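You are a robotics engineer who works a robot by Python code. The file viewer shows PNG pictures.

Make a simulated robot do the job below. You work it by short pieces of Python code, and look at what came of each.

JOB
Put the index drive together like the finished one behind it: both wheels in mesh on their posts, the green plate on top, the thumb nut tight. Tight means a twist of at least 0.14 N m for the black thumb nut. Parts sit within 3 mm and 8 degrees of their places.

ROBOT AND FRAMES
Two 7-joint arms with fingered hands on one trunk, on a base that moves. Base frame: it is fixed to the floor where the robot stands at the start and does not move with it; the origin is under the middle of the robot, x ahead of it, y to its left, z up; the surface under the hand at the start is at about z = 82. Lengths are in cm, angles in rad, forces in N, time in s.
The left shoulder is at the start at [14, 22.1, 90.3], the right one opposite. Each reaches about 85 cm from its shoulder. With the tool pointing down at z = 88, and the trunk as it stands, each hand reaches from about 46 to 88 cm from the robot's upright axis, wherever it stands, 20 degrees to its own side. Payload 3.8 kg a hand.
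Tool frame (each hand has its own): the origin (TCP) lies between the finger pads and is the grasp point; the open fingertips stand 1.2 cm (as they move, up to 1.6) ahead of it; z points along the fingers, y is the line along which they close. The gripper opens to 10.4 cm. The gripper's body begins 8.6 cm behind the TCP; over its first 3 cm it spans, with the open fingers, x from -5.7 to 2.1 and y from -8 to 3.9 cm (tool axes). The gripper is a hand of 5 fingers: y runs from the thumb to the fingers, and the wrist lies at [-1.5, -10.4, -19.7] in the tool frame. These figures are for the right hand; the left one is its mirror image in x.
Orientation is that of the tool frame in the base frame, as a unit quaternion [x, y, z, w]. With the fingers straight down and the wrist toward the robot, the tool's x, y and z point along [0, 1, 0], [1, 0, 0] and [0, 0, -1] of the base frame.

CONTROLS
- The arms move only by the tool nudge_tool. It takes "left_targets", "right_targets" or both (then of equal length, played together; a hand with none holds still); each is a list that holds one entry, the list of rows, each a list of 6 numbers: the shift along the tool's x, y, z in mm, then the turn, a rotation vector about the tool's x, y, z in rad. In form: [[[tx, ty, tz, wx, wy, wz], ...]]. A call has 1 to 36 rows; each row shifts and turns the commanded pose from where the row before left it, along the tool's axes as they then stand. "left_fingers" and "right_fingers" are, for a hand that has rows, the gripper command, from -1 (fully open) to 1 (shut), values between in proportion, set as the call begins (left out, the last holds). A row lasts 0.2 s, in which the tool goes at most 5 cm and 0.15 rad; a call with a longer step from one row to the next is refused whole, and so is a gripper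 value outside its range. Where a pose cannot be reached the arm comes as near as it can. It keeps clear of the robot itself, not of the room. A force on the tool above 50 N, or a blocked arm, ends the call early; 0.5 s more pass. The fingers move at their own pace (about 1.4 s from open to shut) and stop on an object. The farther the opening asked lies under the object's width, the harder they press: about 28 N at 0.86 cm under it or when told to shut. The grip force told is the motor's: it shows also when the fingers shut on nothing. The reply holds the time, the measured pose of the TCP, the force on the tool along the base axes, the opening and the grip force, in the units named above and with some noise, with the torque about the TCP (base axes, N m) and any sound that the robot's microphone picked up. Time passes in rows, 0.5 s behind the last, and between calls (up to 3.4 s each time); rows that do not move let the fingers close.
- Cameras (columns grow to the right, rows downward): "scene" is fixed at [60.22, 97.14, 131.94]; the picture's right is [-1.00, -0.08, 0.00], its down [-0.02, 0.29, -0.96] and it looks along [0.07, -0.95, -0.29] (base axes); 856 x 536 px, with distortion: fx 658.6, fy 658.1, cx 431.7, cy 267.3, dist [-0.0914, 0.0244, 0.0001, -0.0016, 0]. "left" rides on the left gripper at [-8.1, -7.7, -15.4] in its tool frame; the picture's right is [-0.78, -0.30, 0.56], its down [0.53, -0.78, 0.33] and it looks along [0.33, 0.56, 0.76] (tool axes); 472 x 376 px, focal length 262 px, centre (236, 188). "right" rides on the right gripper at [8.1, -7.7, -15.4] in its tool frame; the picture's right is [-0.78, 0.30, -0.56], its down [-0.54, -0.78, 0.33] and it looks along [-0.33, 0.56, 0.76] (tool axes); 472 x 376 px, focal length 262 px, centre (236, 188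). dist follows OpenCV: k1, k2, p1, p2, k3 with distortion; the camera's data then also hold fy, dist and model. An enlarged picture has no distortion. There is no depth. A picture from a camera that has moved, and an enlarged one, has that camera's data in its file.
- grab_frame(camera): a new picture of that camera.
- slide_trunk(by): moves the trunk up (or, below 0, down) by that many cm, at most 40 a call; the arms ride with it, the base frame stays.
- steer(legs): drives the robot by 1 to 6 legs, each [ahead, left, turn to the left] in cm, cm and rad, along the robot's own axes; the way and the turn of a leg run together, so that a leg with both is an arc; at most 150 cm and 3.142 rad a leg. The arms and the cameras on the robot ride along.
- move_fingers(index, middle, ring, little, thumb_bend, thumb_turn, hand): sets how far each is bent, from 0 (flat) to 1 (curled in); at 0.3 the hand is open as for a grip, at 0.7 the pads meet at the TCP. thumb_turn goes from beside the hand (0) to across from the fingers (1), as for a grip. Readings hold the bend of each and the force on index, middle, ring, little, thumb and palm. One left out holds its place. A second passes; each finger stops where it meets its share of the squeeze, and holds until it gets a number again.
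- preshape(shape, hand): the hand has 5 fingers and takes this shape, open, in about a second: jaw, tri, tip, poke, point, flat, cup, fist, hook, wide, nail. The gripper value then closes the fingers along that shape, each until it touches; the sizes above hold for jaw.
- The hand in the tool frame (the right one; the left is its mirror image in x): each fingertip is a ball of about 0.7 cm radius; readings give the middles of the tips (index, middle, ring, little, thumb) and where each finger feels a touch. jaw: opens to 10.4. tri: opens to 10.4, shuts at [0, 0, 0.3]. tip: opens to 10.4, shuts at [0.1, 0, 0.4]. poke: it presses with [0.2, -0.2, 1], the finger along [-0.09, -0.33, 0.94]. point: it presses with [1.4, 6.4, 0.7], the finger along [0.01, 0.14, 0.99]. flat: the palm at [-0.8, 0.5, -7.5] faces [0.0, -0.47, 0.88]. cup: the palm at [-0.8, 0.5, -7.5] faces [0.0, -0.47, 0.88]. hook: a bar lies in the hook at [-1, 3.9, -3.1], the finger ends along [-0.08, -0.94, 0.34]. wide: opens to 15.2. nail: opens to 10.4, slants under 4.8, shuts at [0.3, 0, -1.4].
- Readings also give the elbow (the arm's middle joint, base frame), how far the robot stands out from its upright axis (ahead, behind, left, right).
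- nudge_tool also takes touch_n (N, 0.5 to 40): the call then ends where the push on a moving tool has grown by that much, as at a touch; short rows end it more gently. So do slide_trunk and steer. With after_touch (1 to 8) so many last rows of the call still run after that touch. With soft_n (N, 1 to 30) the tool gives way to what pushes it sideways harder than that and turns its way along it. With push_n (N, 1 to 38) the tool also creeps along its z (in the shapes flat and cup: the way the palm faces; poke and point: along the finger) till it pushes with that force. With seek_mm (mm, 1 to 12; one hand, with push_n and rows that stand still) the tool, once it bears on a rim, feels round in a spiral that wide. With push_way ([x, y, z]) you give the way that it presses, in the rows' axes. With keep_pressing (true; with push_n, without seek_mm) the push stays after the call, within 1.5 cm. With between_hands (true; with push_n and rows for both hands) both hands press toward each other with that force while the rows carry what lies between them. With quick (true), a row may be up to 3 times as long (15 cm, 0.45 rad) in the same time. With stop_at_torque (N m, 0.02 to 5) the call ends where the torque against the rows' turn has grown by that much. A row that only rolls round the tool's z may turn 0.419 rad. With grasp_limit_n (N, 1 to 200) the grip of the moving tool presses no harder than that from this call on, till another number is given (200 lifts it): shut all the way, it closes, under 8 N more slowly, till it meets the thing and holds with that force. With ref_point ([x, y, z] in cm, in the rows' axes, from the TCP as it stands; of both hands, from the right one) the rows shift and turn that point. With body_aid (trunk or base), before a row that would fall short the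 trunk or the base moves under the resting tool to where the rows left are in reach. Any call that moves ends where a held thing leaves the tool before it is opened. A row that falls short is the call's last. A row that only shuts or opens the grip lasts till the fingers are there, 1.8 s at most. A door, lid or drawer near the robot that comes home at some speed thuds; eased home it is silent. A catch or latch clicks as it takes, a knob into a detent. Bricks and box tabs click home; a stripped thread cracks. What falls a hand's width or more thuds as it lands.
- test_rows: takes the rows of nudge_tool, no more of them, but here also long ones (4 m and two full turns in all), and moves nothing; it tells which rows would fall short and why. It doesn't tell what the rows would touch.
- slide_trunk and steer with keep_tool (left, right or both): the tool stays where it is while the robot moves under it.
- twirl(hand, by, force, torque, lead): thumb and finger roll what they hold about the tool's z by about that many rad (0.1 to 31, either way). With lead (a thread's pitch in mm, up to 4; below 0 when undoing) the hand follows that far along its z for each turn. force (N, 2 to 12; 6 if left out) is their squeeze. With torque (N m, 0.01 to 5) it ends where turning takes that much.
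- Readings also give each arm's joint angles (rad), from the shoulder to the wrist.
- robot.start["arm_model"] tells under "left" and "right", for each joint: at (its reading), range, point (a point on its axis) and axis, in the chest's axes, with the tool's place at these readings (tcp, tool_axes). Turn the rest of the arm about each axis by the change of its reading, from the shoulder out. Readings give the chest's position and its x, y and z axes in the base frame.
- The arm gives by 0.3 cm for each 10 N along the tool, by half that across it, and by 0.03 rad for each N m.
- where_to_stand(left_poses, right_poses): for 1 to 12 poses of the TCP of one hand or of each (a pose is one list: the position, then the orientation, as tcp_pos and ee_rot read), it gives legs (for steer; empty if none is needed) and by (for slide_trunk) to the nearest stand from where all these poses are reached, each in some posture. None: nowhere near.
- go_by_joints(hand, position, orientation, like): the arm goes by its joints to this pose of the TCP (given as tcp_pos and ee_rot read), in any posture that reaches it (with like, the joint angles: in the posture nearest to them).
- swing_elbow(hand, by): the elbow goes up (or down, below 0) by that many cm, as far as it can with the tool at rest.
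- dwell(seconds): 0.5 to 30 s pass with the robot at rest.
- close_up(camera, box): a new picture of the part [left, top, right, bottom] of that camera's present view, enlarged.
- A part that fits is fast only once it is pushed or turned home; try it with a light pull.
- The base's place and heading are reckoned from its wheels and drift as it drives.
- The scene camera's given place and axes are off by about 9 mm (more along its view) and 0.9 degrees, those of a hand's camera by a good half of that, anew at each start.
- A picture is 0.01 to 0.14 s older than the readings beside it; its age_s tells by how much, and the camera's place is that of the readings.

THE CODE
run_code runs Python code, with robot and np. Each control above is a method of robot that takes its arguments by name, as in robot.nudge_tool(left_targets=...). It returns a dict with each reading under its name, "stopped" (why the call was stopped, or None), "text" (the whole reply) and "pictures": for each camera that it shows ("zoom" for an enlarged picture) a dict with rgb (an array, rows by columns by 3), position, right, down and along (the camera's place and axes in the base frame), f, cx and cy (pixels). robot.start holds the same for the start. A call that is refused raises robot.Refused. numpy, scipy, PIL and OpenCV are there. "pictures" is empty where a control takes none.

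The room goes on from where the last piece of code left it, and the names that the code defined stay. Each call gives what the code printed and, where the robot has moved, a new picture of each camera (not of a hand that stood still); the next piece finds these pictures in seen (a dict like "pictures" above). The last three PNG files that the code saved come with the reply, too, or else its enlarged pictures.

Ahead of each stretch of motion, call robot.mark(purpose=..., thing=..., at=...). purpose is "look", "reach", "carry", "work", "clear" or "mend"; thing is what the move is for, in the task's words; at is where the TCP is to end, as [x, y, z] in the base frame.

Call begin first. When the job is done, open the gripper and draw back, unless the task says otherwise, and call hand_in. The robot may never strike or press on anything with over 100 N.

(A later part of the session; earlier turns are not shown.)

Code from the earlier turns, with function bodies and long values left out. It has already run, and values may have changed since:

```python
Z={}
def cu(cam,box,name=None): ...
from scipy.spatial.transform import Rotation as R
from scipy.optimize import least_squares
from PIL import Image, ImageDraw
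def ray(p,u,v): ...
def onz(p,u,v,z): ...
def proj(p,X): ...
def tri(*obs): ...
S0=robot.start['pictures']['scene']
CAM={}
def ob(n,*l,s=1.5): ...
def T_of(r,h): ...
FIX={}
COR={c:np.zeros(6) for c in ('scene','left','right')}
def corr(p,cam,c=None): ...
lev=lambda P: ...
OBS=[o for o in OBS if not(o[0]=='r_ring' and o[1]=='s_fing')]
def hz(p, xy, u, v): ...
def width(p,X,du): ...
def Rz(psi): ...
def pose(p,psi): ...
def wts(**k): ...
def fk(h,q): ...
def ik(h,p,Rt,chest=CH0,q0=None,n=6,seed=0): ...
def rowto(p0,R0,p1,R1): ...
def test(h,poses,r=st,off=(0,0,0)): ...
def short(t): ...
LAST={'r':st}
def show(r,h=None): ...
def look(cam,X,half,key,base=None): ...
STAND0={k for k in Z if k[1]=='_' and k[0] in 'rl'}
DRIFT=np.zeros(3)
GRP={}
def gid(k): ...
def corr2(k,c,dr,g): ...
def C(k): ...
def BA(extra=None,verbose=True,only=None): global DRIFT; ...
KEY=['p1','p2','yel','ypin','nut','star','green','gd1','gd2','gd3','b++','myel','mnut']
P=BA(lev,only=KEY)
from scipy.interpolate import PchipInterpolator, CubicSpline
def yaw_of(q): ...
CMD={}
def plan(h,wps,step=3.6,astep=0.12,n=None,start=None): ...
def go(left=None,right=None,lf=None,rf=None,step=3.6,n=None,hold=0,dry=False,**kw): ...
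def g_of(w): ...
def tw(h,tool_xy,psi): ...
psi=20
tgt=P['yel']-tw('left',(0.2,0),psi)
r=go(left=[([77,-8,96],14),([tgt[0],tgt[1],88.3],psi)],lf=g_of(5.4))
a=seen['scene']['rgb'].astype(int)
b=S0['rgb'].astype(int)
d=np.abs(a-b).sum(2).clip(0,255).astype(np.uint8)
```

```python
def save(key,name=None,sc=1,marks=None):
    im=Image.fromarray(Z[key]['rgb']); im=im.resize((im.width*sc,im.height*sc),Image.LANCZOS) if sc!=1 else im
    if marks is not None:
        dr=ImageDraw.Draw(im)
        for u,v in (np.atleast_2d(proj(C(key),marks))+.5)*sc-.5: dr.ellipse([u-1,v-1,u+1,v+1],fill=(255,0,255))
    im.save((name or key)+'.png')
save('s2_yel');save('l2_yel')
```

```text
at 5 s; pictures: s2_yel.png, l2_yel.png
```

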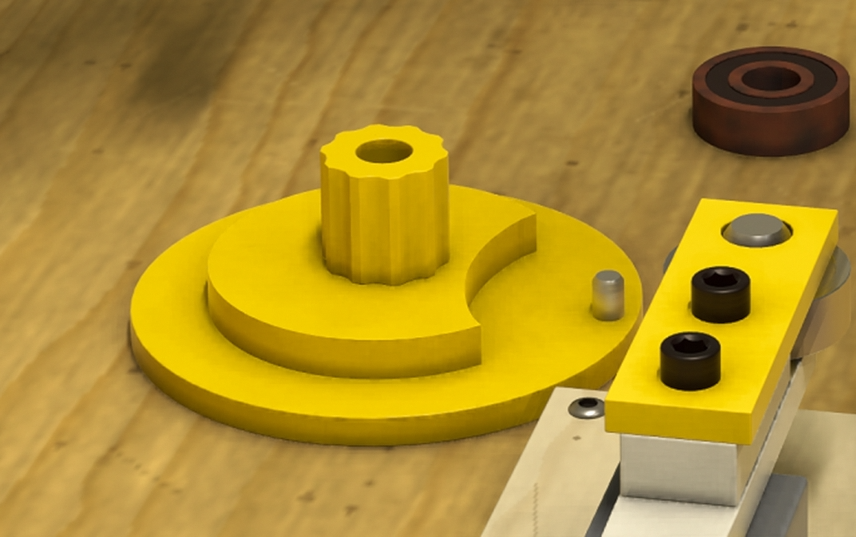

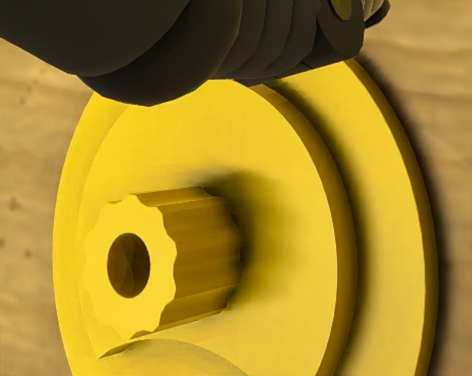

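```python
Y2,e=tri((C('s2_yel'),384,151),(C('l2_yel'),128.5,265)); print(Y2,e, onz(C('s2_yel'),384,151,85.42), onz(C('l2_yel'),128.5,265,85.42))
pin=onz(C('s2_yel'),608,276,83.19); yc=onz(C('s2_yel'),384,151,85.42); print(pin,np.linalg.norm((pin-yc)[:2]),np.degrees(np.arctan2(*(pin-yc)[1::-1])))
c1=onz(C('s2_yel'),536,215,83.17);c2=onz(C('s2_yel'),481,328,83.17); print(c1,c2,np.degrees(np.arctan2(*(c2-c1)[1::-1]))+90,np.linalg.norm((c1-yc)[:2]),np.linalg.norm((c2-yc)[:2]))
print('hole d',width(C('s2_yel'),Y2,413-355))
```

```text
[74.954 -1.268 85.447] [0.08, 0.08] [74.882 -1.342 85.42 ] [75.031 -1.235 85.42 ]
[70.673 -0.979 83.19 ] 4.224478984763983 175.0731167235669
[72.315 -3.489 83.17 ] [72.771  1.257 83.17 ] 174.51285405981594 3.3464020186394396 3.348378158754006
hole d 1.078696845456085
at 5 s; pictures: none, as the robot has not moved
```

```python
Yn=np.array([74.97,-1.28,85.44]); tgt=Yn-tw('left',(0.2,0),psi)
robot.mark(purpose='reach',thing='yellow wheel',at=[tgt[0],tgt[1],84.9])
r=go(left=[([tgt[0]+0.8,tgt[1]-0.5,88.2],psi),([tgt[0],tgt[1],87.0],psi),([tgt[0],tgt[1],84.9],psi)],step=2.2)
look('left',Yn+[0,0,-1],5,'l3_yel'); look('scene',Yn,4,'s3_yel')
print(proj(C('l3_yel'),Yn),proj(C('s3_yel'),Yn))
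```

```text
left err [-0.038  0.068  0.01 ]
stopped: None t 7.3
left [75.   -1.4  84.91] yaw 19.79 zaxis [ 0.001  0.004 -1.   ] F [-0.4, -0.8, 0.2] M [-0.01, 0.0, 0.01] open 5.36 grip 0.1
l3_yel {'f+-': (111.5, 373.9), 'ypin': (404.0, 41.2)}
s3_yel {'wring': (702.0, 7.1), 'ypin': (246.5, 265.2)}
[215.376 180.356] [426.703 267.177]
at 7 s; pictures: scene, left, 092_zoom.png, 094_zoom.png
```

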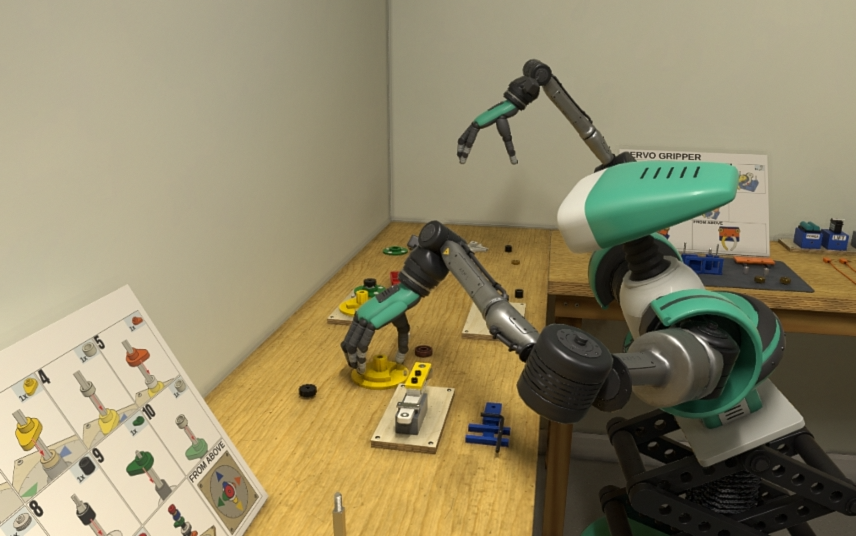

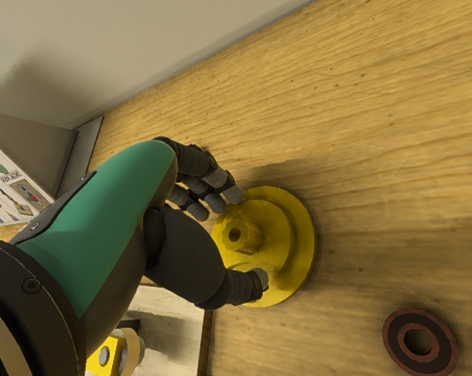

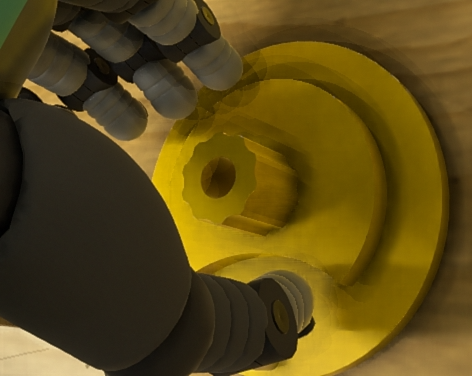

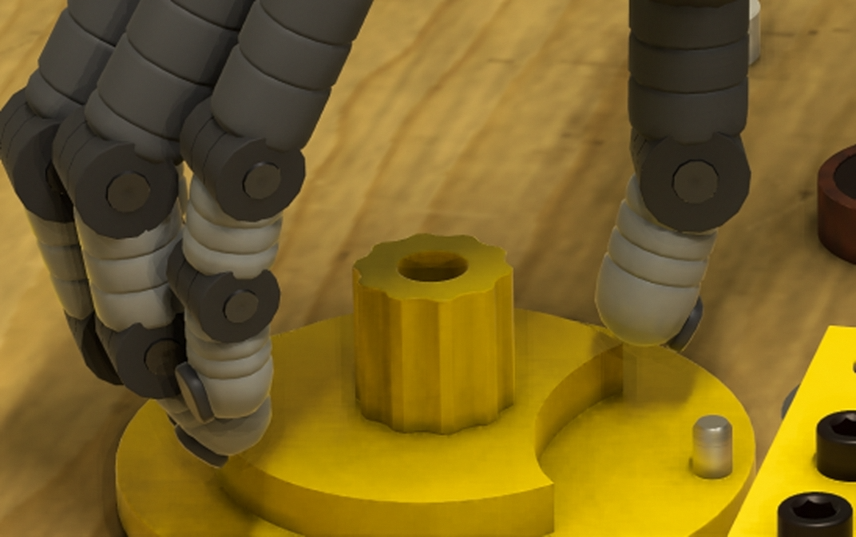

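```python
r=show(robot.nudge_tool(left_targets=[[[0.]*6]],left_fingers=1,grasp_limit_n=16),'left')
print(r['left_fingertips'],r['left_finger forces'],r['left_elbow'])
look('left',Yn+[0,0,-1],5,'l4_yel'); look('scene',Yn,4,'s4_yel')
```

```text
stopped: None t 9.2
left [75.02 -1.42 84.88] yaw 19.79 zaxis [ 0.001  0.004 -1.   ] F [1.1, -0.8, 0.1] M [-0.02, -0.01, -0.02] open 1.56 grip 9.9
[[-0.57, 1.25, 0.34], [1.11, 1.18, 0.39], [2.68, 0.76, 0.02], [4.34, 0.91, -1.22], [-0.02, -2.05, 0.3]] [2.9, 0.7, 0.0, 0.1, 3.7, 0.0] [48.23, 23.53, 96.08]
l4_yel {'f+-': (110.2, 373.3), 'ypin': (402.7, 40.7)}
s4_yel {'wring': (702.0, 7.1), 'ypin': (246.5, 265.2)}
at 9 s; pictures: scene, left, 098_zoom.png, 100_zoom.png
```

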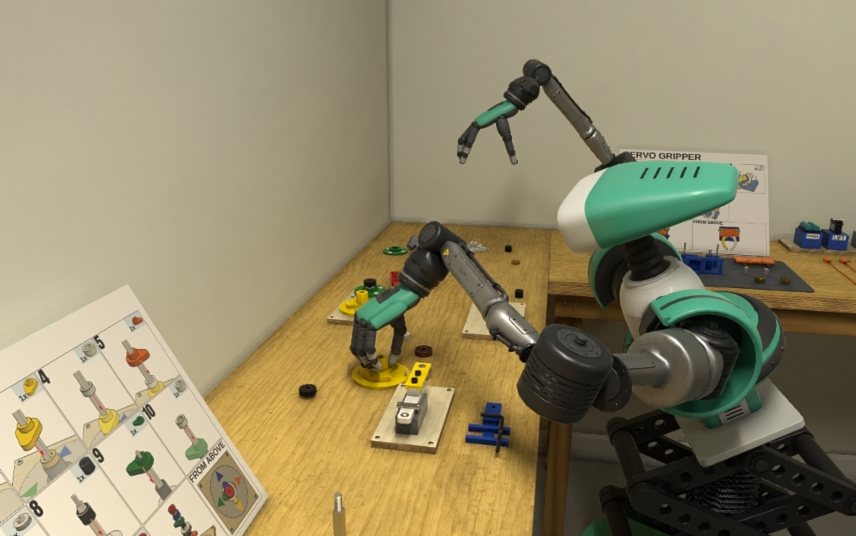

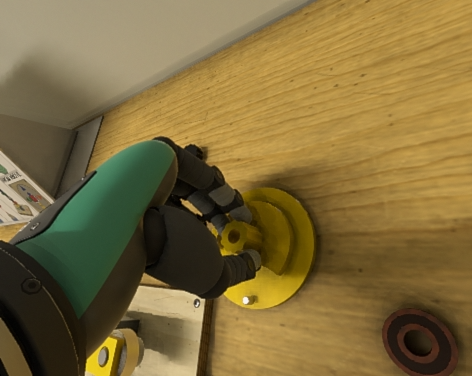

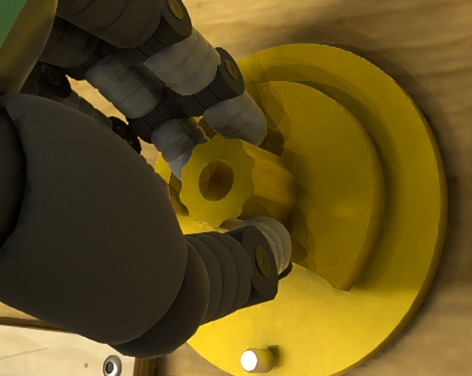

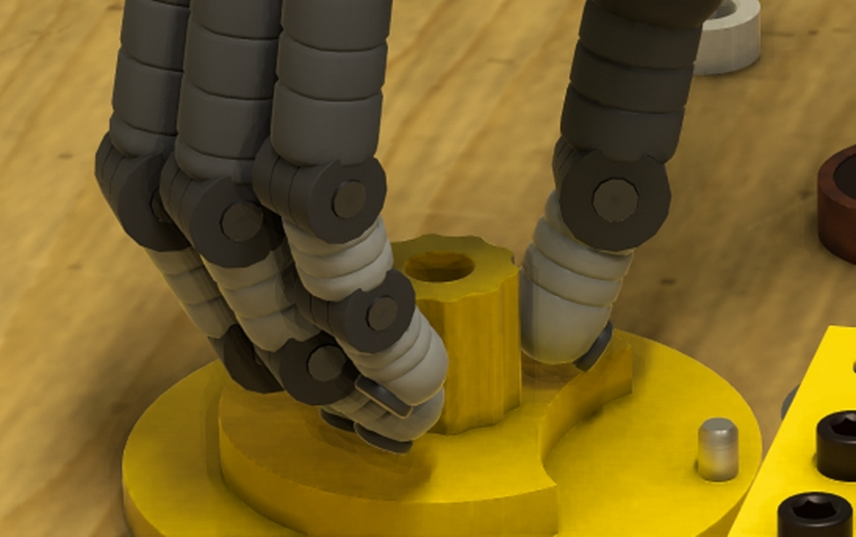

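```python
Yh,e=tri((C('l4_yel'),216,180),(C('s4_yel'),438,267)); pinh,e2=tri((C('l4_yel'),249.5,360.5),(C('s4_yel'),717,427))
print(Yh,e,pinh,e2)
hy=np.degrees(np.arctan2(*(pinh-Yh)[1::-1])); print('pin heading',hy)
p,q=CMD['left']; offY=q.inv().apply(Yh-p); print('hole in cmd tool frame',offY)
psi2=psi+(83.2-hy); print(psi2)
t=P['p1']-Rz(psi2).apply([offY[0],offY[1],0])
robot.mark(purpose='carry',thing='yellow wheel',at=[t[0],t[1],86.2])
r=go(left=[([p[0],p[1],87.5],psi),([71,-7,92],0),([59,-19.5,92.5],-55),([t[0],t[1],90.2],psi2)],lf=1,grasp_limit_n=26,step=3.2)
print(r['left_fingertips'],r['left_finger forces'],r['left_elbow'],r['left_joint angles'])
```

```text
[74.882 -1.354 85.435] [0.07, 0.07] [70.678 -0.831 83.204] [0.08, 0.08]
pin heading 172.90871820378794
hole in cmd tool frame [ 0.16  -0.108 -0.535]
-69.70871820378794
left err [-0.103  0.05   0.02 ]
stopped: None t 13.3
left [ 55.25 -23.79  90.22] yaw -69.61 zaxis [ 0.003  0.005 -1.   ] F [0.5, -0.6, 0.0] M [-0.03, 0.0, -0.05] open 1.01 grip 24.1
[[-0.41, 1.22, 0.37], [1.18, 1.32, 0.34], [2.68, 0.66, -0.02], [4.32, 0.88, -1.25], [0.16, -1.74, 0.3]] [18.7, 11.0, 0.1, 0.0, 22.0, 0.0] [52.32, 16.22, 96.18] [2.199, 0.449, -1.124, 1.983, 1.67, -1.382, 0.398]
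at 13 s; pictures: scene, left
```

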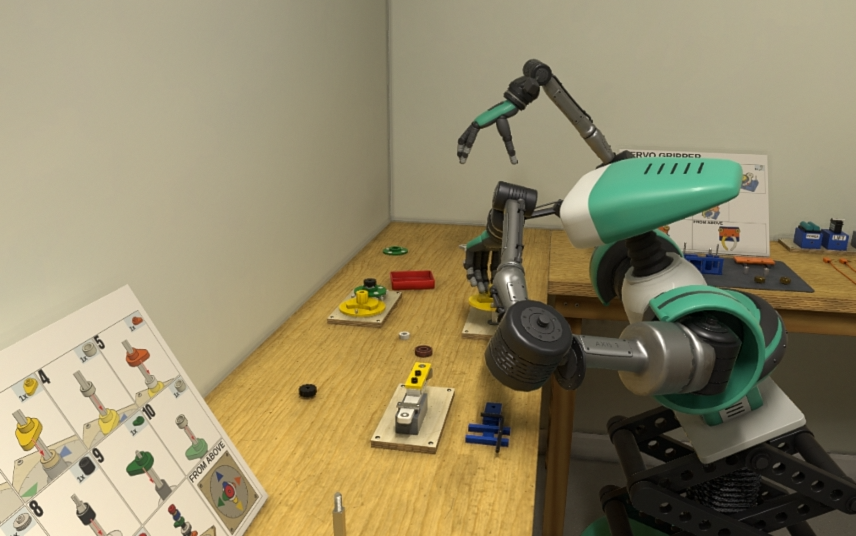

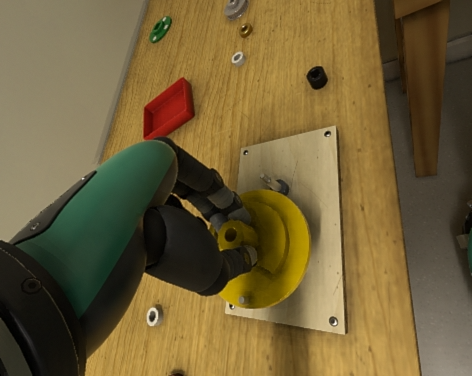

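```python
Yc=np.array([55.4,-23.7,88.5])
look('left',Yc,6.2,'l5_yel'); look('left',[54.5,-32,84],5,'l5_far'); look('left',[56,-19,83],6,'l5_near')
cu('scene',[455,275,525,345],'s5');CAM['s5']='scene'
save('l5_yel',sc=2);save('l5_far');save('l5_near')
```

```text
l5_yel {'b++': (193.5, 343.7), 'm--': (3.0, 1.1), 'p1': (267.8, 199.1), 'p2': (267.1, 34.5), 'wring': (5.3, 368.3)}
l5_far {'b+-': (111.9, 133.7), 'b--': (426.0, 64.3), 'p2': (176.9, 226.3)}
l5_near {'b++': (108.6, 190.6), 'b-+': (389.8, 237.7), 'p1': (195.4, 21.8)}
at 13 s; pictures: l5_yel.png, l5_far.png, l5_near.png
```

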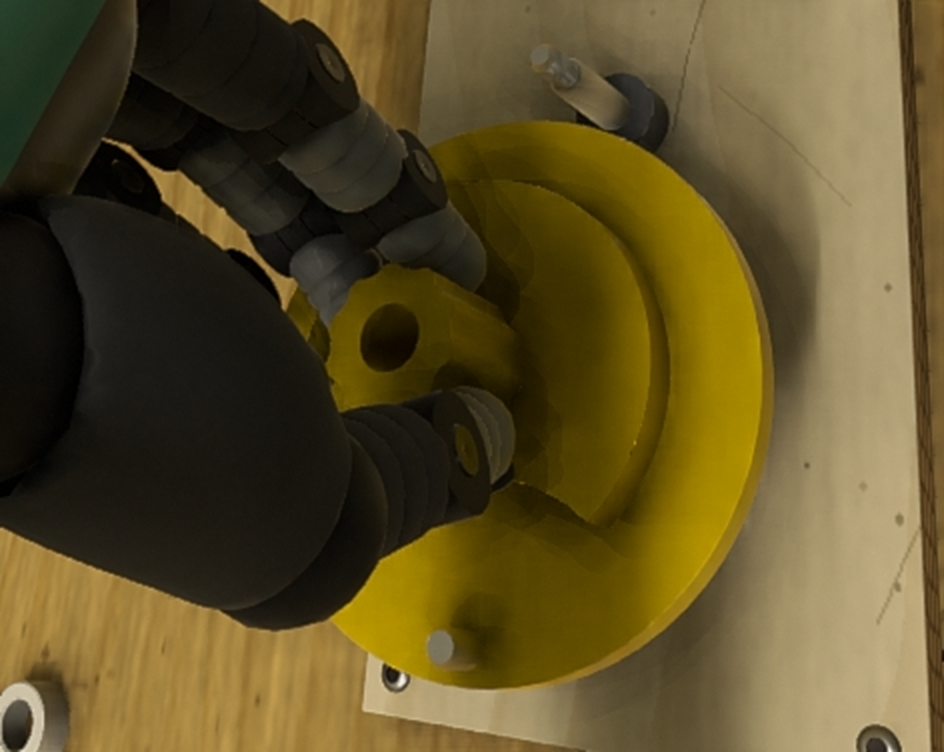

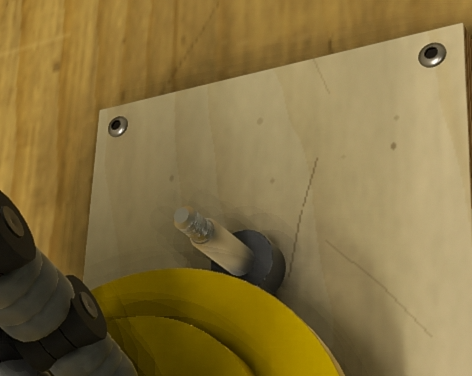

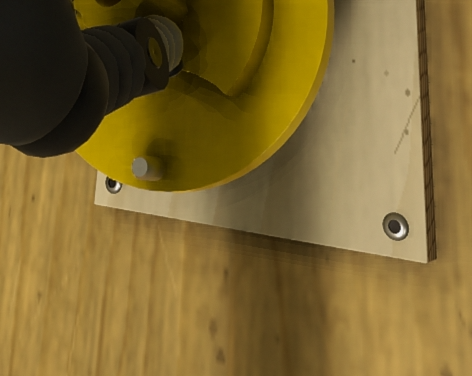

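```python
save('s5')
```

```text
at 13 s; pictures: s5.png
```

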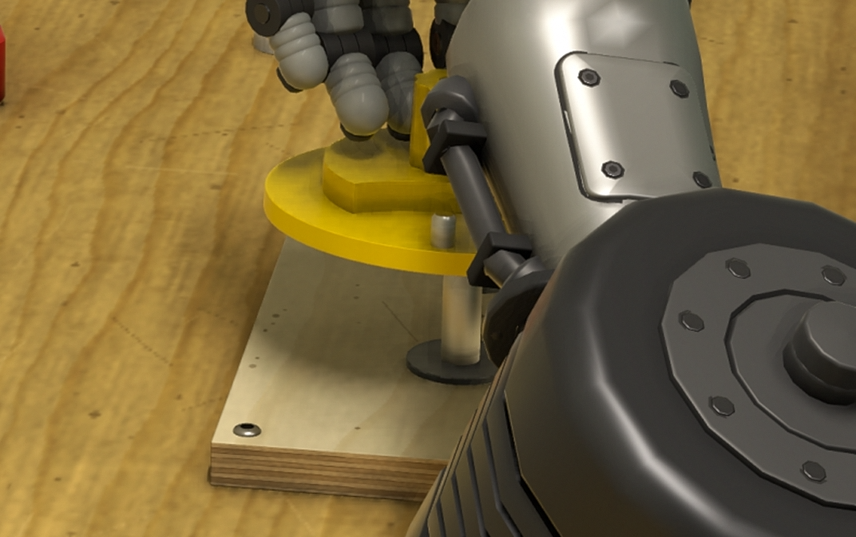

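```python
from scipy.ndimage import map_coordinates, gaussian_filter
ob('b+-',('l5_far',117,125));ob('b--',('l5_far',432,53));ob('p2',('l5_far',181,215));ob('b++',('l5_near',112,183));ob('b-+',('l5_near',395,227));ob('wring',('l5_yel',8,361))
ob('yelB',('s2_yel',384,151),('l2_yel',128.5,265),('s3_yel',432.5,266),('l3_yel',218,178))
ob('yelC',('l4_yel',216,180),('s4_yel',438,267));ob('pinC',('l4_yel',249.5,360.5),('s4_yel',717,427))
P=BA(lev,only=['p1','p2','yelB','yelC','b++','b--'])
def circ(r,z,c=(0,0),a0=0,a1=360,n=360):
    a=np.radians(np.linspace(a0,a1,n)); return np.stack([c[0]+r*np.cos(a),c[1]+r*np.sin(a),np.full(n,z)],1)
def seg(a,b,n=40): return np.linspace(a,b,n)
def xf(x,M): return R.from_rotvec([x[3],x[4],0]).apply(R.from_rotvec([0,0,x[5]]).apply(M))+x[:3]
def nearest(uv,pt):
    d=np.linalg.norm(uv-pt,axis=1); i=min(max(d.argmin(),1),len(uv)-2); t=uv[i+1]-uv[i-1]; t/=np.linalg.norm(t); n=np.array([-t[1],t[0]])
    return (pt-uv[i])@n,n
def snap(key,pt,n,w=3):
    im=Z[key].setdefault('_f',gaussian_filter(Z[key]['rgb'].astype(float),(0.8,0.8,0)))
    s=np.arange(-w-1,w+1.01,.25); t=np.array([-n[1],n[0]]); v=0
    for k in(-2,-1,0,1,2):
        q=pt+np.outer(s,n)+k*t; v=v+np.stack([map_coordinates(im[...,c],[q[:,1],q[:,0]],order=1,mode='nearest') for c in range(3)],1)
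    g=np.linalg.norm(v[4:]-v[:-4],axis=1); return pt+n*s[2:-2][g.argmax()]
def fit(model,x0,edges,points,free,prior=None,w=3,verbose=True):
    # model(x)-> dict name->local pts ; x[:6] pose
    x=np.array(x0,float); cams={k:C(k) for k in {e[0] for e in edges}|{e[0] for e in points}}
    E=[(k,n,np.array(pts,float)) for k,n,pts in edges]
    def res(y):
        xx=x.copy(); xx[free]=y; M=model(xx); r=[]
        for k,n,pts in E:
            uv=proj(cams[k],xf(xx,M[n])); r+=[nearest(uv,pt)[0] for pt in pts]
        for k,n,uv in points: r+=list(proj(cams[k],xf(xx,np.array(M[n])))-uv)
        if prior: r+=list(prior(xx))
        return np.array(r)
    for it in range(2):
        s=least_squares(res,x[free],loss='soft_l1'); x[free]=s.x
        if it==0 and w:
            M=model(x)
            E=[(k,n,np.array([snap(k,pt,nearest(proj(cams[k],xf(x,M[n])),pt)[1],w) for pt in pts])) for k,n,pts in E]
    sd=np.sqrt(np.diag(np.linalg.pinv(s.jac.T@s.jac)))
    if verbose: print('pos',x[:3],'rot deg',np.degrees(x[3:6]),'dims',x[6:],'\n sd',sd,'rms',np.sqrt((s.fun**2).mean()).round(2),'max',np.abs(s.fun).max().round(1))
    return x
def overlay(key,model,x,names=None,sc=2):
    M=model(x); pts=np.vstack([np.atleast_2d(xf(x,np.array(M[n])))[::(6 if np.ndim(M[n])>1 and len(M[n])>100 else 3 if np.ndim(M[n])>1 else 1)] for n in (names or M)])
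    save(key,key+'_o',sc,pts)
def ymodel(x):
    Rd,hd,Rl,hl,ht,rp,hp=x[6:13]
    return dict(dtop=circ(Rd,hd),dbot=circ(Rd,0),ltop=circ(Rl,hl),lbot=circ(Rl,hd),hole=[0,0,ht],pin=[rp,0,hp])
x4=fit(ymodel,[74.88,-1.35,81.92,0,0,np.radians(173),4.8,.5,3.35,1.3,3.52,4.24,1.3],
 [('s2_yel','dtop',[(131,312),(160,250),(230,214),(520,200),(600,240),(639,300),(190,380),(280,411),(384,420),(480,410)]),
  ('s2_yel','dbot',[(160,389),(230,424),(310,441),(384,445),(470,437)]),
  ('s2_yel','ltop',[(209,262),(250,207),(270,319),(384,340),(450,335)]),
  ('s2_yel','lbot',[(270,357),(384,378),(450,373)])],
 [('s2_yel','hole',(384,151)),('s2_yel','pin',(608,276))],[0,1,5,6,7,8,9,10,11],w=4)
overlay('s2_yel',ymodel,x4,sc=1)
```

```text
scene [ 0.186 -0.125 -0.195] [-0.364  0.693 -0.057] sd [0.29  0.177 0.329] [0.071 0.142 0.087]
left [-0.255  0.087 -0.47 ] [ 0.213  0.149 -0.26 ] sd [0.099 0.092 0.123] [0.168 0.176 0.143]
right [-0.024  0.169 -0.94 ] [-0.125  0.514  0.215] sd [0.099 0.109 0.15 ] [0.181 0.159 0.132]
drift [-0.006 -0.085 -0.   ]
left [ 43.87  -3.35 121.99] [-0.003 -0.011 -0.016] [-0.06   0.03  -0.012]
left [ 44.85 -19.49 105.69] [ 0.058  0.07  -0.008] [ 0.065 -0.05   0.059]
left [ 55.38 -19.55 121.77] [ 0.01  -0.031  0.048] [-0.035 -0.1   -0.032]
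left [ 70.48 -11.72 100.35] [-0.013  0.022  0.01 ] [0.021 0.007 0.011]
left [ 70.51 -11.74 100.32] [-0.026 -0.001 -0.003] [-0.003  0.02   0.012]
left [ 78.21 -16.64 103.66] [-0.015 -0.024 -0.017] [-0.033  0.011  0.014]
right [ 37.77 -30.8  126.14] [ 0.006  0.001 -0.006] [-0.007 -0.     0.009]
right [ 49.26 -46.87 126.12] [ 0.001 -0.016  0.02 ] [-0.031 -0.033 -0.061]
b++ [ 60.82  -18.942  83.083] [0.089 0.094 0.136]
b-- [ 49.27  -34.502  83.084] [0.101 0.122 0.138]
p1 [ 55.421 -23.715  86.206] [0.09  0.098 0.136]
p2 [ 54.684 -29.732  87.058] [0.096 0.109 0.137]
yelB [74.897 -1.289 85.423] [0.087 0.109 0.127]
yelC [74.82  -1.309 85.405] [0.089 0.118 0.13 ]
res ('l_th', 'l_thumb', 247, 240, 10) [ -4.933 -16.2  ]
pos [74.858 -1.089 81.92 ] rot deg [  0.      0.    176.703] dims [4.785 0.594 3.329 1.407 3.59  4.203 1.3  ] 
 sd [0.01  0.026 0.011 0.011 0.015 0.017 0.02  0.024 0.022] rms 1.07 max 3.7
at 13 s; pictures: s2_yel_o.png
```

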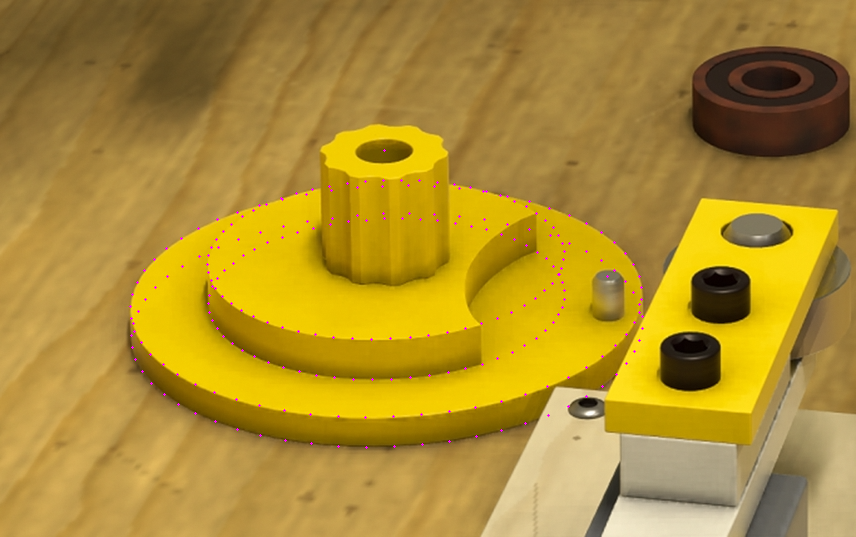

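```python
h2=lambda L,s=2:[((u+.5)/s-.5,(v+.5)/s-.5) for u,v in L]
YD=[4.79,.6,3.33,1.4,3.6,4.24,1.36]
x5=fit(ymodel,[55.4,-23.7,87.1,0,0,np.radians(83)]+YD,
 [('l5_yel','dtop',h2([(450,138),(520,122),(600,132),(680,178),(730,240),(760,330),(762,400),(745,480),(700,560),(640,625),(380,660),(345,632)])),
  ('l5_yel','dbot',h2([(772,380),(765,460),(735,540),(680,615)])),
  ('l5_yel','ltop',h2([(470,181),(540,187),(600,226),(640,290),(651,360),(640,440),(610,500)])),
  ('s5','dtop',[(265,186),(290,160),(320,149),(300,224),(370,245),(440,253)]),
  ('s5','dbot',[(280,228),(350,261),(430,273)])],
 [('l5_yel','hole',h2([(389,337)])[0]),('l5_yel','pin',h2([(441,647)])[0]),('s5','pin',(443,217))],[0,1,2,3,4,5],w=2)
overlay('l5_yel',ymodel,x5); overlay('s5',ymodel,x5,sc=1)
print('top',xf(x5,np.array([0,0,3.6])),'post',P['p1'],'post in s5',proj(C('s5'),[*P['p1'][:2],84.5]))
```

```text
pos [ 55.757 -23.553  87.115] rot deg [ 2.688 -1.896 84.661] dims [4.79 0.6  3.33 1.4  3.6  4.24 1.36] 
 sd [0.012 0.012 0.016 0.003 0.004 0.006] rms 0.81 max 3.0
top [ 55.638 -23.721  90.709] post [ 55.421 -23.715  86.206] post in s5 [461.419 310.712]
at 13 s; pictures: l5_yel_o.png, s5_o.png
```

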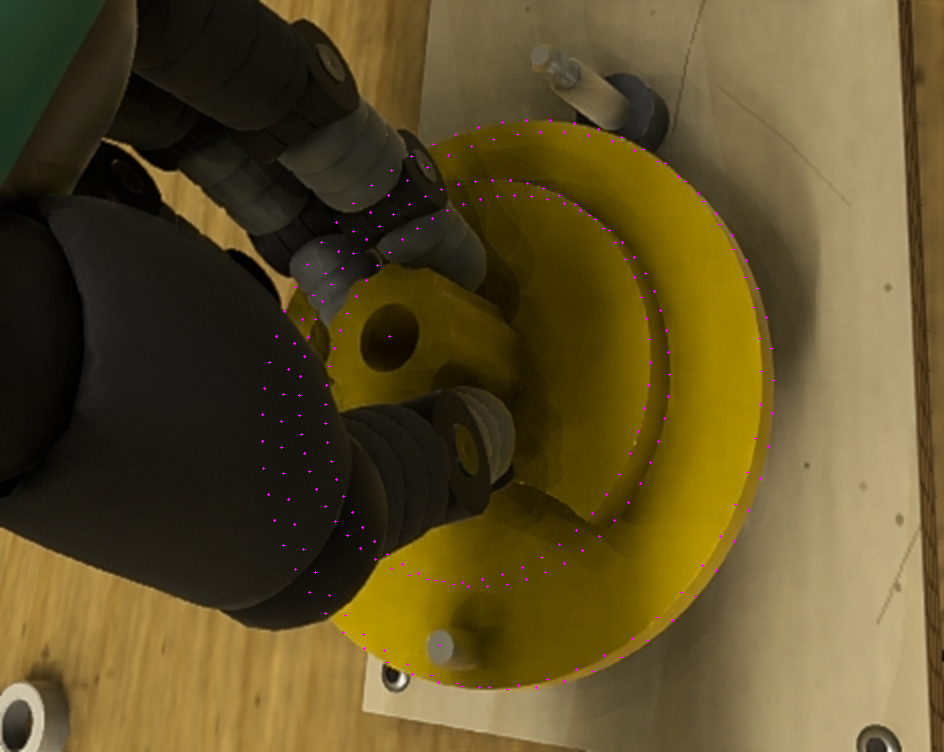

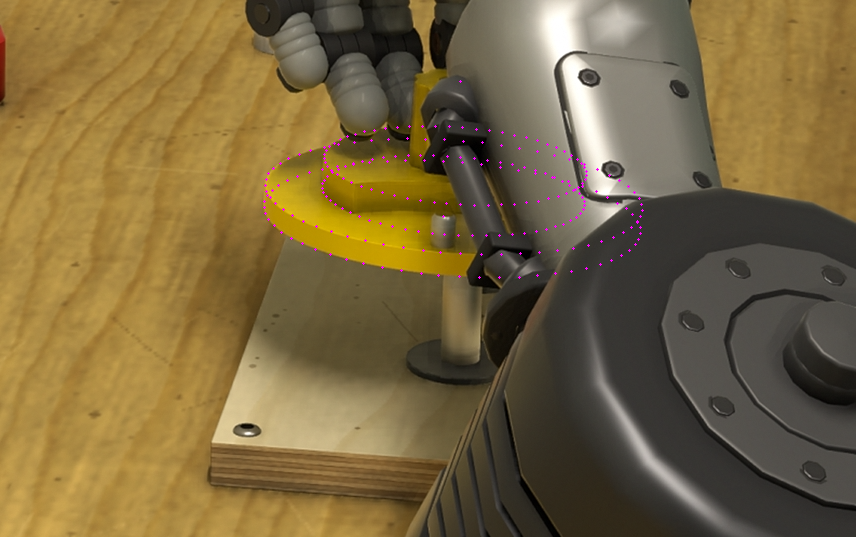

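```python
def Rx_of(x): return R.from_rotvec([x[3],x[4],0])*R.from_rotvec([0,0,x[5]])
def rigid(h,x,pos,head):
    p,q=CMD[h]; dR=R.from_euler('z',head,degrees=True)*Rx_of(x).inv()
    return np.array(pos)+dR.apply(p-x[:3]), dR*q
def lin(a,b,n):
    rv=(b[1]*a[1].inv()).as_rotvec()
    return [(a[0]+(b[0]-a[0])*t,R.from_rotvec(rv*t)*a[1]) for t in np.arange(1,n+1)/n]
def run(h,poses,hold=0,**kw):
    p,q=CMD[h]; rows=[]
    for a in poses: rows.append(rowto(p,q,*a)); p,q=a
    r=robot.nudge_tool(**{h+'_targets':[rows+[[0.]*6]*hold]},**kw)
    print('err',T_of(r,h)[0]-p)
    CMD[h]=(p,q)
    if r['stopped'] or 'push_n' in kw or 'soft_n' in kw: CMD[h]=(T_of(r,h)[0],q)
    return show(r,h)
def up(a,dz): return (a[0]+[0,0,dz],a[1])
A=rigid('left',x5,[55.43,-23.715,86.6],83.2)
robot.mark(purpose='carry',thing='yellow wheel',at=list(map(float,A[0]-[0,0,3.5])))
r=run('left',lin(CMD['left'],A,3)+lin(A,up(A,-1.0),4)+lin(up(A,-1.0),up(A,-3.7),6),touch_n=5)
print(A[0],r['text'])
```

```text
err [-0.275 -0.53   1.253]
stopped: stopped in row 12 (left hand): the force on the tool changed by as much as was asked; the commanded pose now lies on the row's line, as far along as the tool got t 16.3
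left [ 54.85 -24.38  87.26] yaw -71.18 zaxis [-0.033 -0.048 -0.998] F [-2.4, -7.3, -0.6] M [-0.03, -0.03, -0.08] open 0.64 grip 26.0
[ 55.125 -23.85   89.707] time: 16.3
left_tcp_pos: [54.85, -24.38, 87.26]
left_ee_rot: [0.986, 0.163, -0.02, 0.021]
left_contact_force: [-2.4, -7.3, -0.6]
left_moment: [-0.03, -0.03, -0.08]
left_opening: 0.64
left_gripper_force: 26.0
left_shape: jaw
left_bend: [0.7, 0.66, 0.71, 0.71, 0.69, 0.97]
left_finger forces: [0.0, 7.5, 0.0, 0.1, 0.1, 0.0]
left_fingertips: [[-1.0, 0.66, 0.35], [1.24, 1.26, 0.4], [2.67, 0.39, -0.11], [4.35, 0.64, -1.15], [-0.99, -0.09, -0.2]]
left_touch: [-, [1.0, 0.65, 0.41], -, -, -]
left_joint angles: [2.1, 0.489, -1.136, 2.049, 1.632, -1.302, 0.386]
left_elbow: [52.23, 17.28, 93.37]
right_tcp_pos: [56.75, -54.93, 110.77]
right_ee_rot: [0.707, 0.707, 0.001, -0.001]
right_contact_force: [0.0, 0.7, 0.5]
right_moment: [0.01, 0.0, 0.05]
right_opening: 10.38
right_gripper_force: 0.1
right_shape: jaw
right_bend: [0.3, 0.3, 0.3, 0.3, 0.3, 0.97]
right_finger forces: [0.1, 0.0, 0.1, 0.0, 0.1, 0.0]
right_fingertips: [[0.62, 5.73, 0.33], [-1.12, 6.0, 0.36], [-2.8, 5.94, 0.06], [-4.29, 5.69, -1.92], [0.01, -5.98, 0.25]]
right_joint angles: [0.663, 2.075, 0.66, 1.552, 2.023, -1.714, 0.286]
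right_elbow: [24.57, -62.6, 106.76]
left joints allow a turn about the tool's z of: [2.618, -2.793]
trunk travel left (down, up): [-2.9, 42.8]
robot x, y, heading: [11.37, -16.12, -0.001]
stands out: [52.9, 35.6, 39.6, 54.0]
chest position: [21.6, -16.07, 92.62]
chest axes: [[0.89, -0.0007, -0.456], [0.0012, 1.0, 0.0008], [0.456, -0.0012, 0.89]]
stopped in row 12 (left hand): the force on the tool changed by as much as was asked; the commanded pose now lies on the row's line, as far along as the tool got
at 16 s; pictures: scene, left
```

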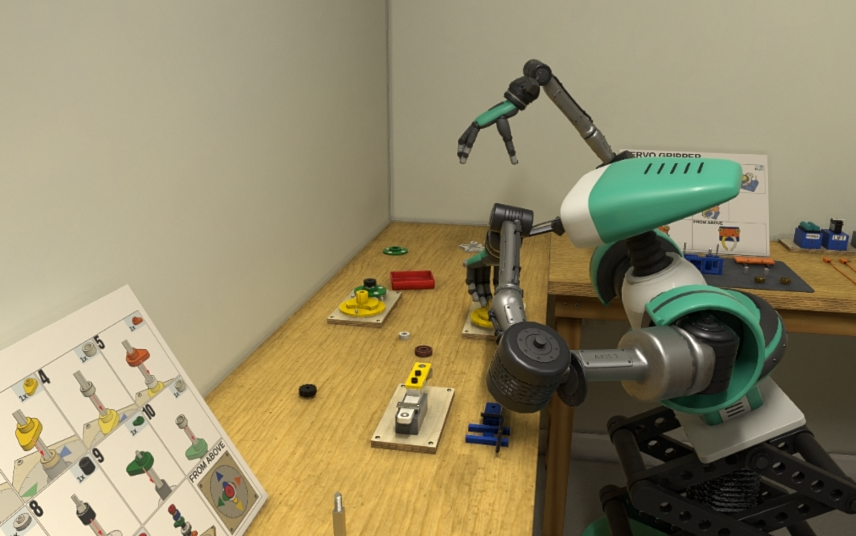

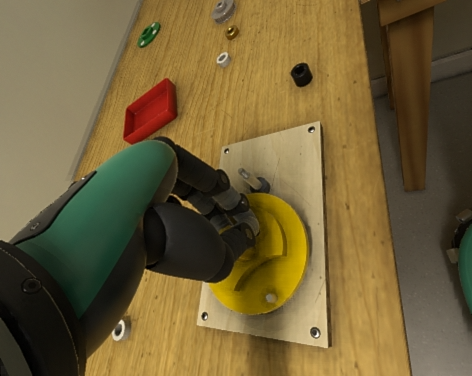

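```python
look('left',[55.4,-23.7,84],6.2,'l6_yel')
cu('scene',[455,275,525,345],'s6');CAM['s6']='scene'
x6=np.array([*P['p1'][:2],83.05,0,0,np.radians(83.2)]+YD)
overlay('l6_yel',ymodel,x6); overlay('s6',ymodel,x6,sc=1)
```

```text
l6_yel {'b++': (114.8, 351.3), 'p1': (200.7, 173.5)}
at 16 s; pictures: l6_yel_o.png, s6_o.png
```

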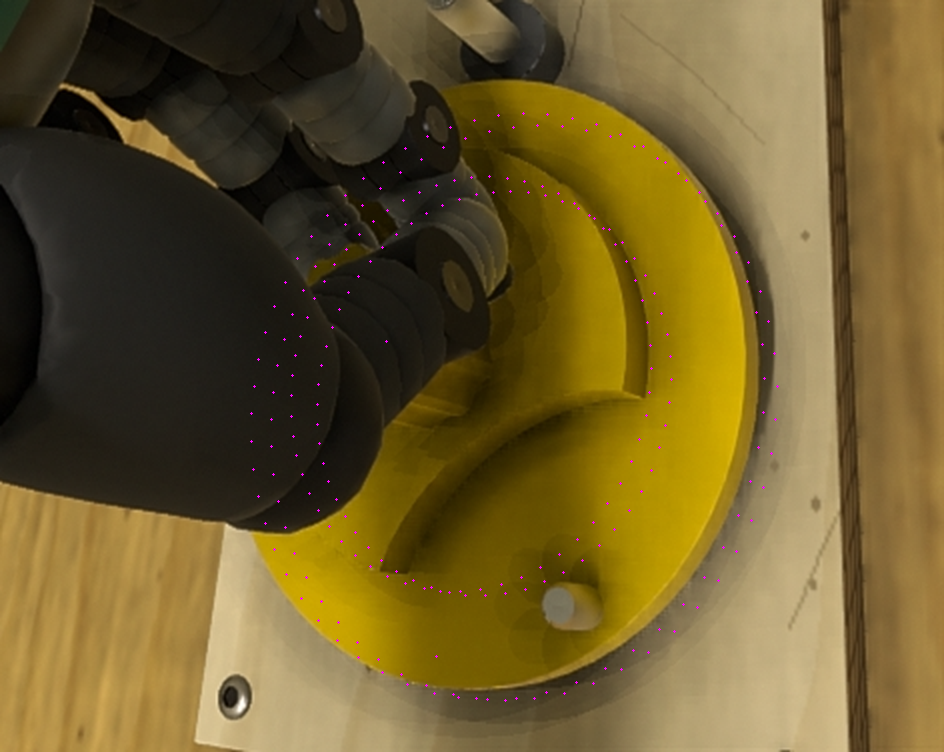

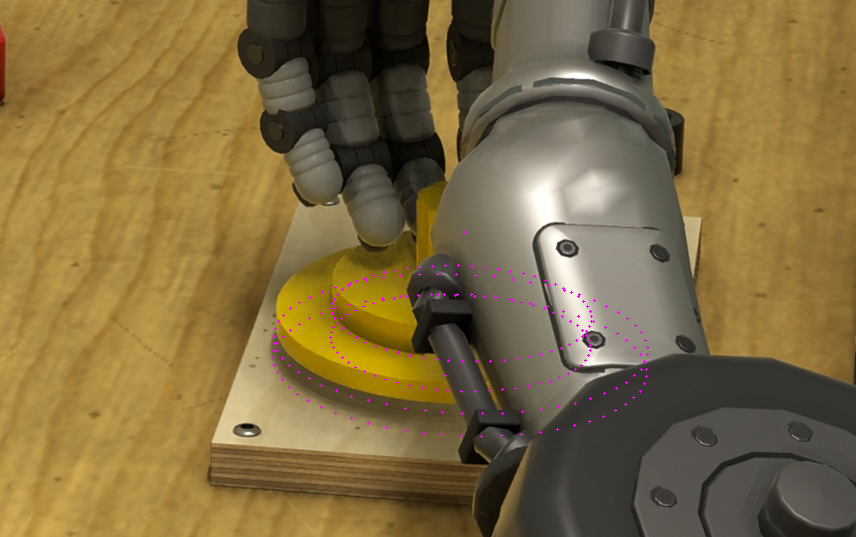

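```python
p,q=T_of(LAST['r'],'left'); CMD['left']=(p,q)
kn=np.array([55.42,-23.715]); psi3=-66
t=np.r_[kn,86.1]-tw('left',(0.12,-0.1),psi3)
robot.mark(purpose='mend',thing='yellow wheel',at=list(map(float,t)))
r=run('left',[(p,q)]*3+lin((p,q),(t,Rz(psi3)),4),left_fingers=g_of(4.2),grasp_limit_n=12)
print(r['left_fingertips'],r['left_elbow'])
look('left',[55.4,-23.7,84],6.2,'l7_yel')
cu('scene',[455,275,525,345],'s7');CAM['s7']='scene'
overlay('l7_yel',ymodel,x6); overlay('s7',ymodel,x6,sc=1)
```

```text
err [0.089 0.405 0.05 ]
stopped: None t 19.3
left [ 55.44 -23.45  86.15] yaw -65.65 zaxis [-0.006 -0.001 -1.   ] F [0.4, -1.0, -0.1] M [-0.01, 0.0, 0.02] open 4.23 grip 0.0
[[-0.62, 2.79, 0.41], [1.14, 2.81, 0.42], [2.73, 2.81, -0.02], [4.27, 3.08, -1.16], [0.03, -2.97, 0.3]] [51.83, 17.5, 94.06]
l7_yel {'b++': (112.1, 335.8), 'p1': (198.0, 172.5)}
at 19 s; pictures: scene, left, l7_yel_o.png, s7_o.png
```

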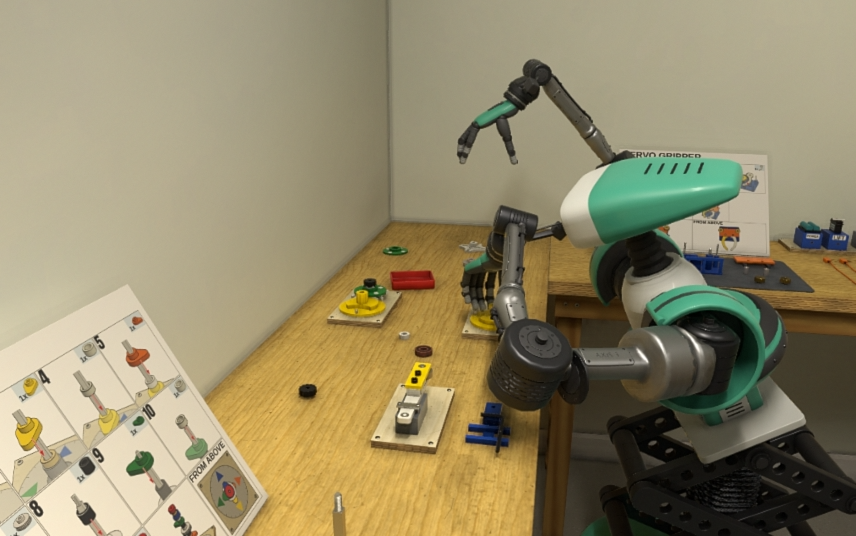

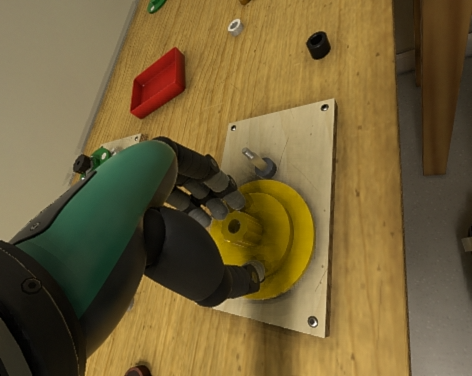

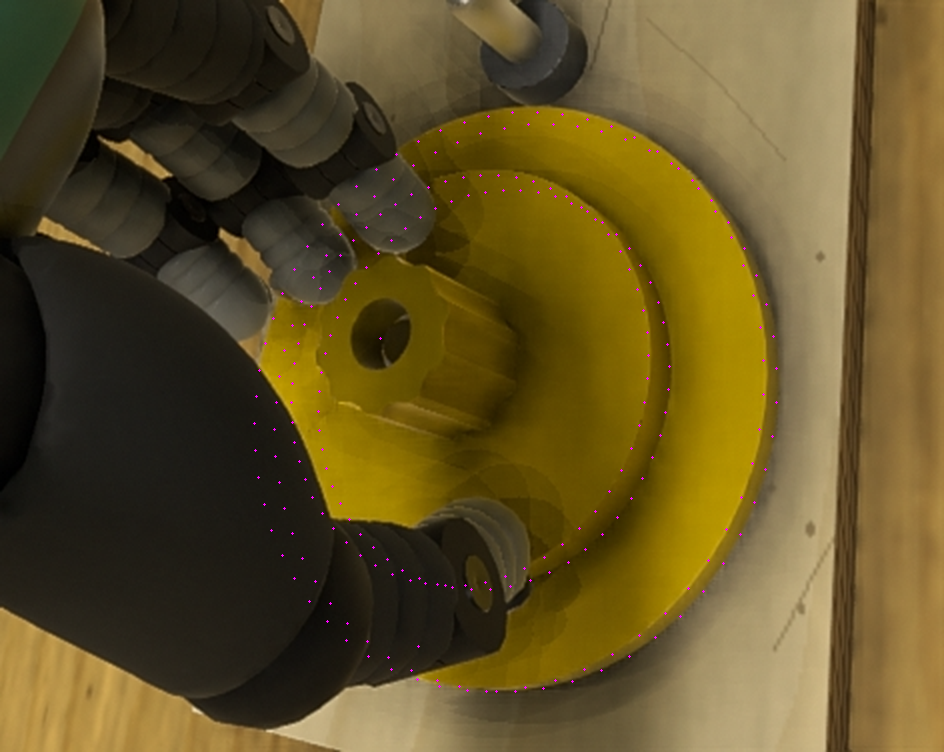

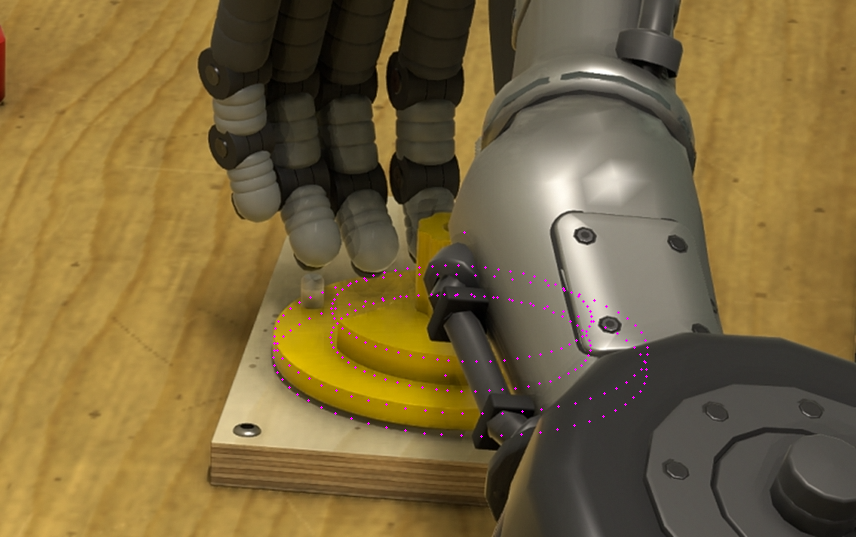

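```python
x7=fit(ymodel,[55.42,-23.7,83.1,0,0,np.radians(-30)]+YD,
 [('l7_yel','dtop',h2([(430,131),(520,107),(600,117),(690,175),(745,260),(766,360),(750,480),(700,580)])),
  ('l7_yel','dbot',h2([(776,400),(750,510),(690,610),(600,670)])),
  ('l7_yel','ltop',h2([(450,175),(520,172),(600,215),(640,290),(650,370),(625,470),(570,540)])),
  ('s7','dtop',[(275,333),(292,306),(310,384),(370,402),(450,411)]),
  ('s7','dbot',[(290,383),(350,416),(450,429)])],
 [('l7_yel','hole',h2([(381,333)])[0]),('s7','pin',(312,279))],[0,1,2,3,4,5],w=2)
p,q=T_of(LAST['r'],'left'); print(p,q.inv().apply(xf(x7,np.array([0,0,2.6]))-p))
def testyaw(y0,y1):
    a=(p,q); ps=lin(a,(p,Rz(y0)),8)+lin((p,Rz(y0)),(p,Rz(y1)),16); rows=[]
    for b in ps: rows.append(rowto(*a,*b)); a=b
    print(y0,y1,short(robot.test_rows(left_targets=[rows])['text']))
testyaw(-66,47);testyaw(-90,23);testyaw(-110,3)
```

```text
pos [ 55.389 -23.796  83.109] rot deg [ -0.655  -0.511 -24.321] dims [4.79 0.6  3.33 1.4  3.6  4.24 1.36] 
 sd [0.022 0.017 0.029 0.006 0.007 0.02 ] rms 2.35 max 10.3
[ 55.44 -23.45  86.15] [-0.196  0.258  0.442]
-66 47 every row is in reach
-90 23 every row is in reach
-110 3 every row is in reach
at 19 s; pictures: scene
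```

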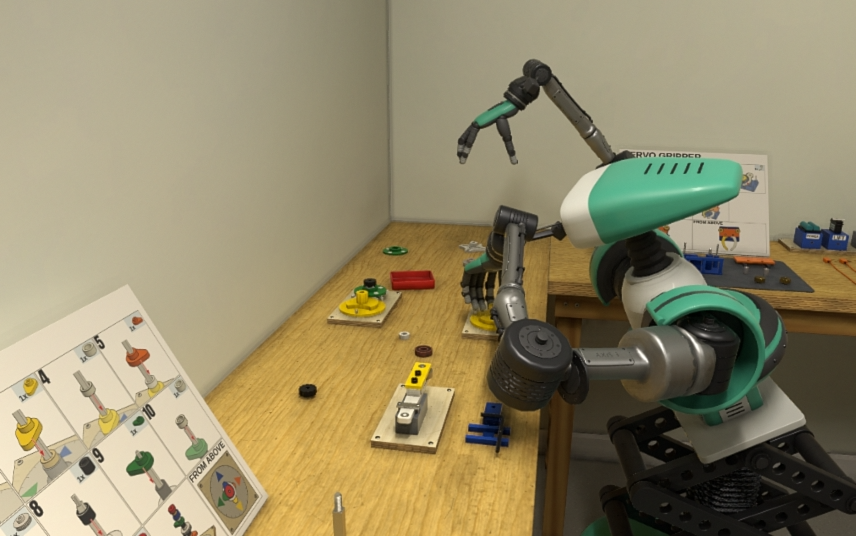

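```python
cu('scene',[455,275,525,345],'s7b');CAM['s7b']='scene'
print('still?',np.abs(Z['s7b']['rgb'][260:320,290:340].astype(int)-Z['s7']['rgb'][260:320,290:340]).mean())
pn=onz(C('s7'),312,279,84.5); print(pn,np.degrees(np.arctan2(pn[1]+23.72,pn[0]-55.42)),np.hypot(pn[1]+23.72,pn[0]-55.42))
CMD['left']=(p,Rz(yaw_of(q)))
kn=np.array([55.40,-23.75,86.1]); y0=yaw_of(q)
t=kn-tw('left',(0.12,-0.1),y0)
r=run('left',lin(CMD['left'],(t,Rz(y0)),2)+[(t,Rz(y0))]*5,left_fingers=1,grasp_limit_n=14)
print(r['left_fingertips'],r['left_finger forces'])
cu('scene',[455,275,525,345],'s8');CAM['s8']='scene'
look('left',[55.4,-23.7,84],6.2,'l8_yel')
```

```text
still? 0.815
[ 59.259 -25.668  84.5  ] -26.900710274030857 4.305103522746164
err [-0.032 -0.009 -0.03 ]
stopped: None t 21.2
left [ 55.3  -23.9   86.07] yaw -65.76 zaxis [-0.006 -0.001 -1.   ] F [-0.4, 0.5, 0.2] M [-0.02, -0.02, -0.02] open 1.48 grip 9.6
[[-0.56, 1.42, 0.39], [1.08, 1.12, 0.35], [2.72, 0.64, -0.01], [4.23, 0.86, -1.19], [-0.01, -1.9, 0.28]] [6.8, 2.9, 0.1, 0.1, 8.4, 0.0]
l8_yel {'b++': (113.6, 334.7), 'p1': (198.9, 174.4)}
at 21 s; pictures: scene, left, 126_zoom.png, 128_zoom.png, 130_zoom.png
```

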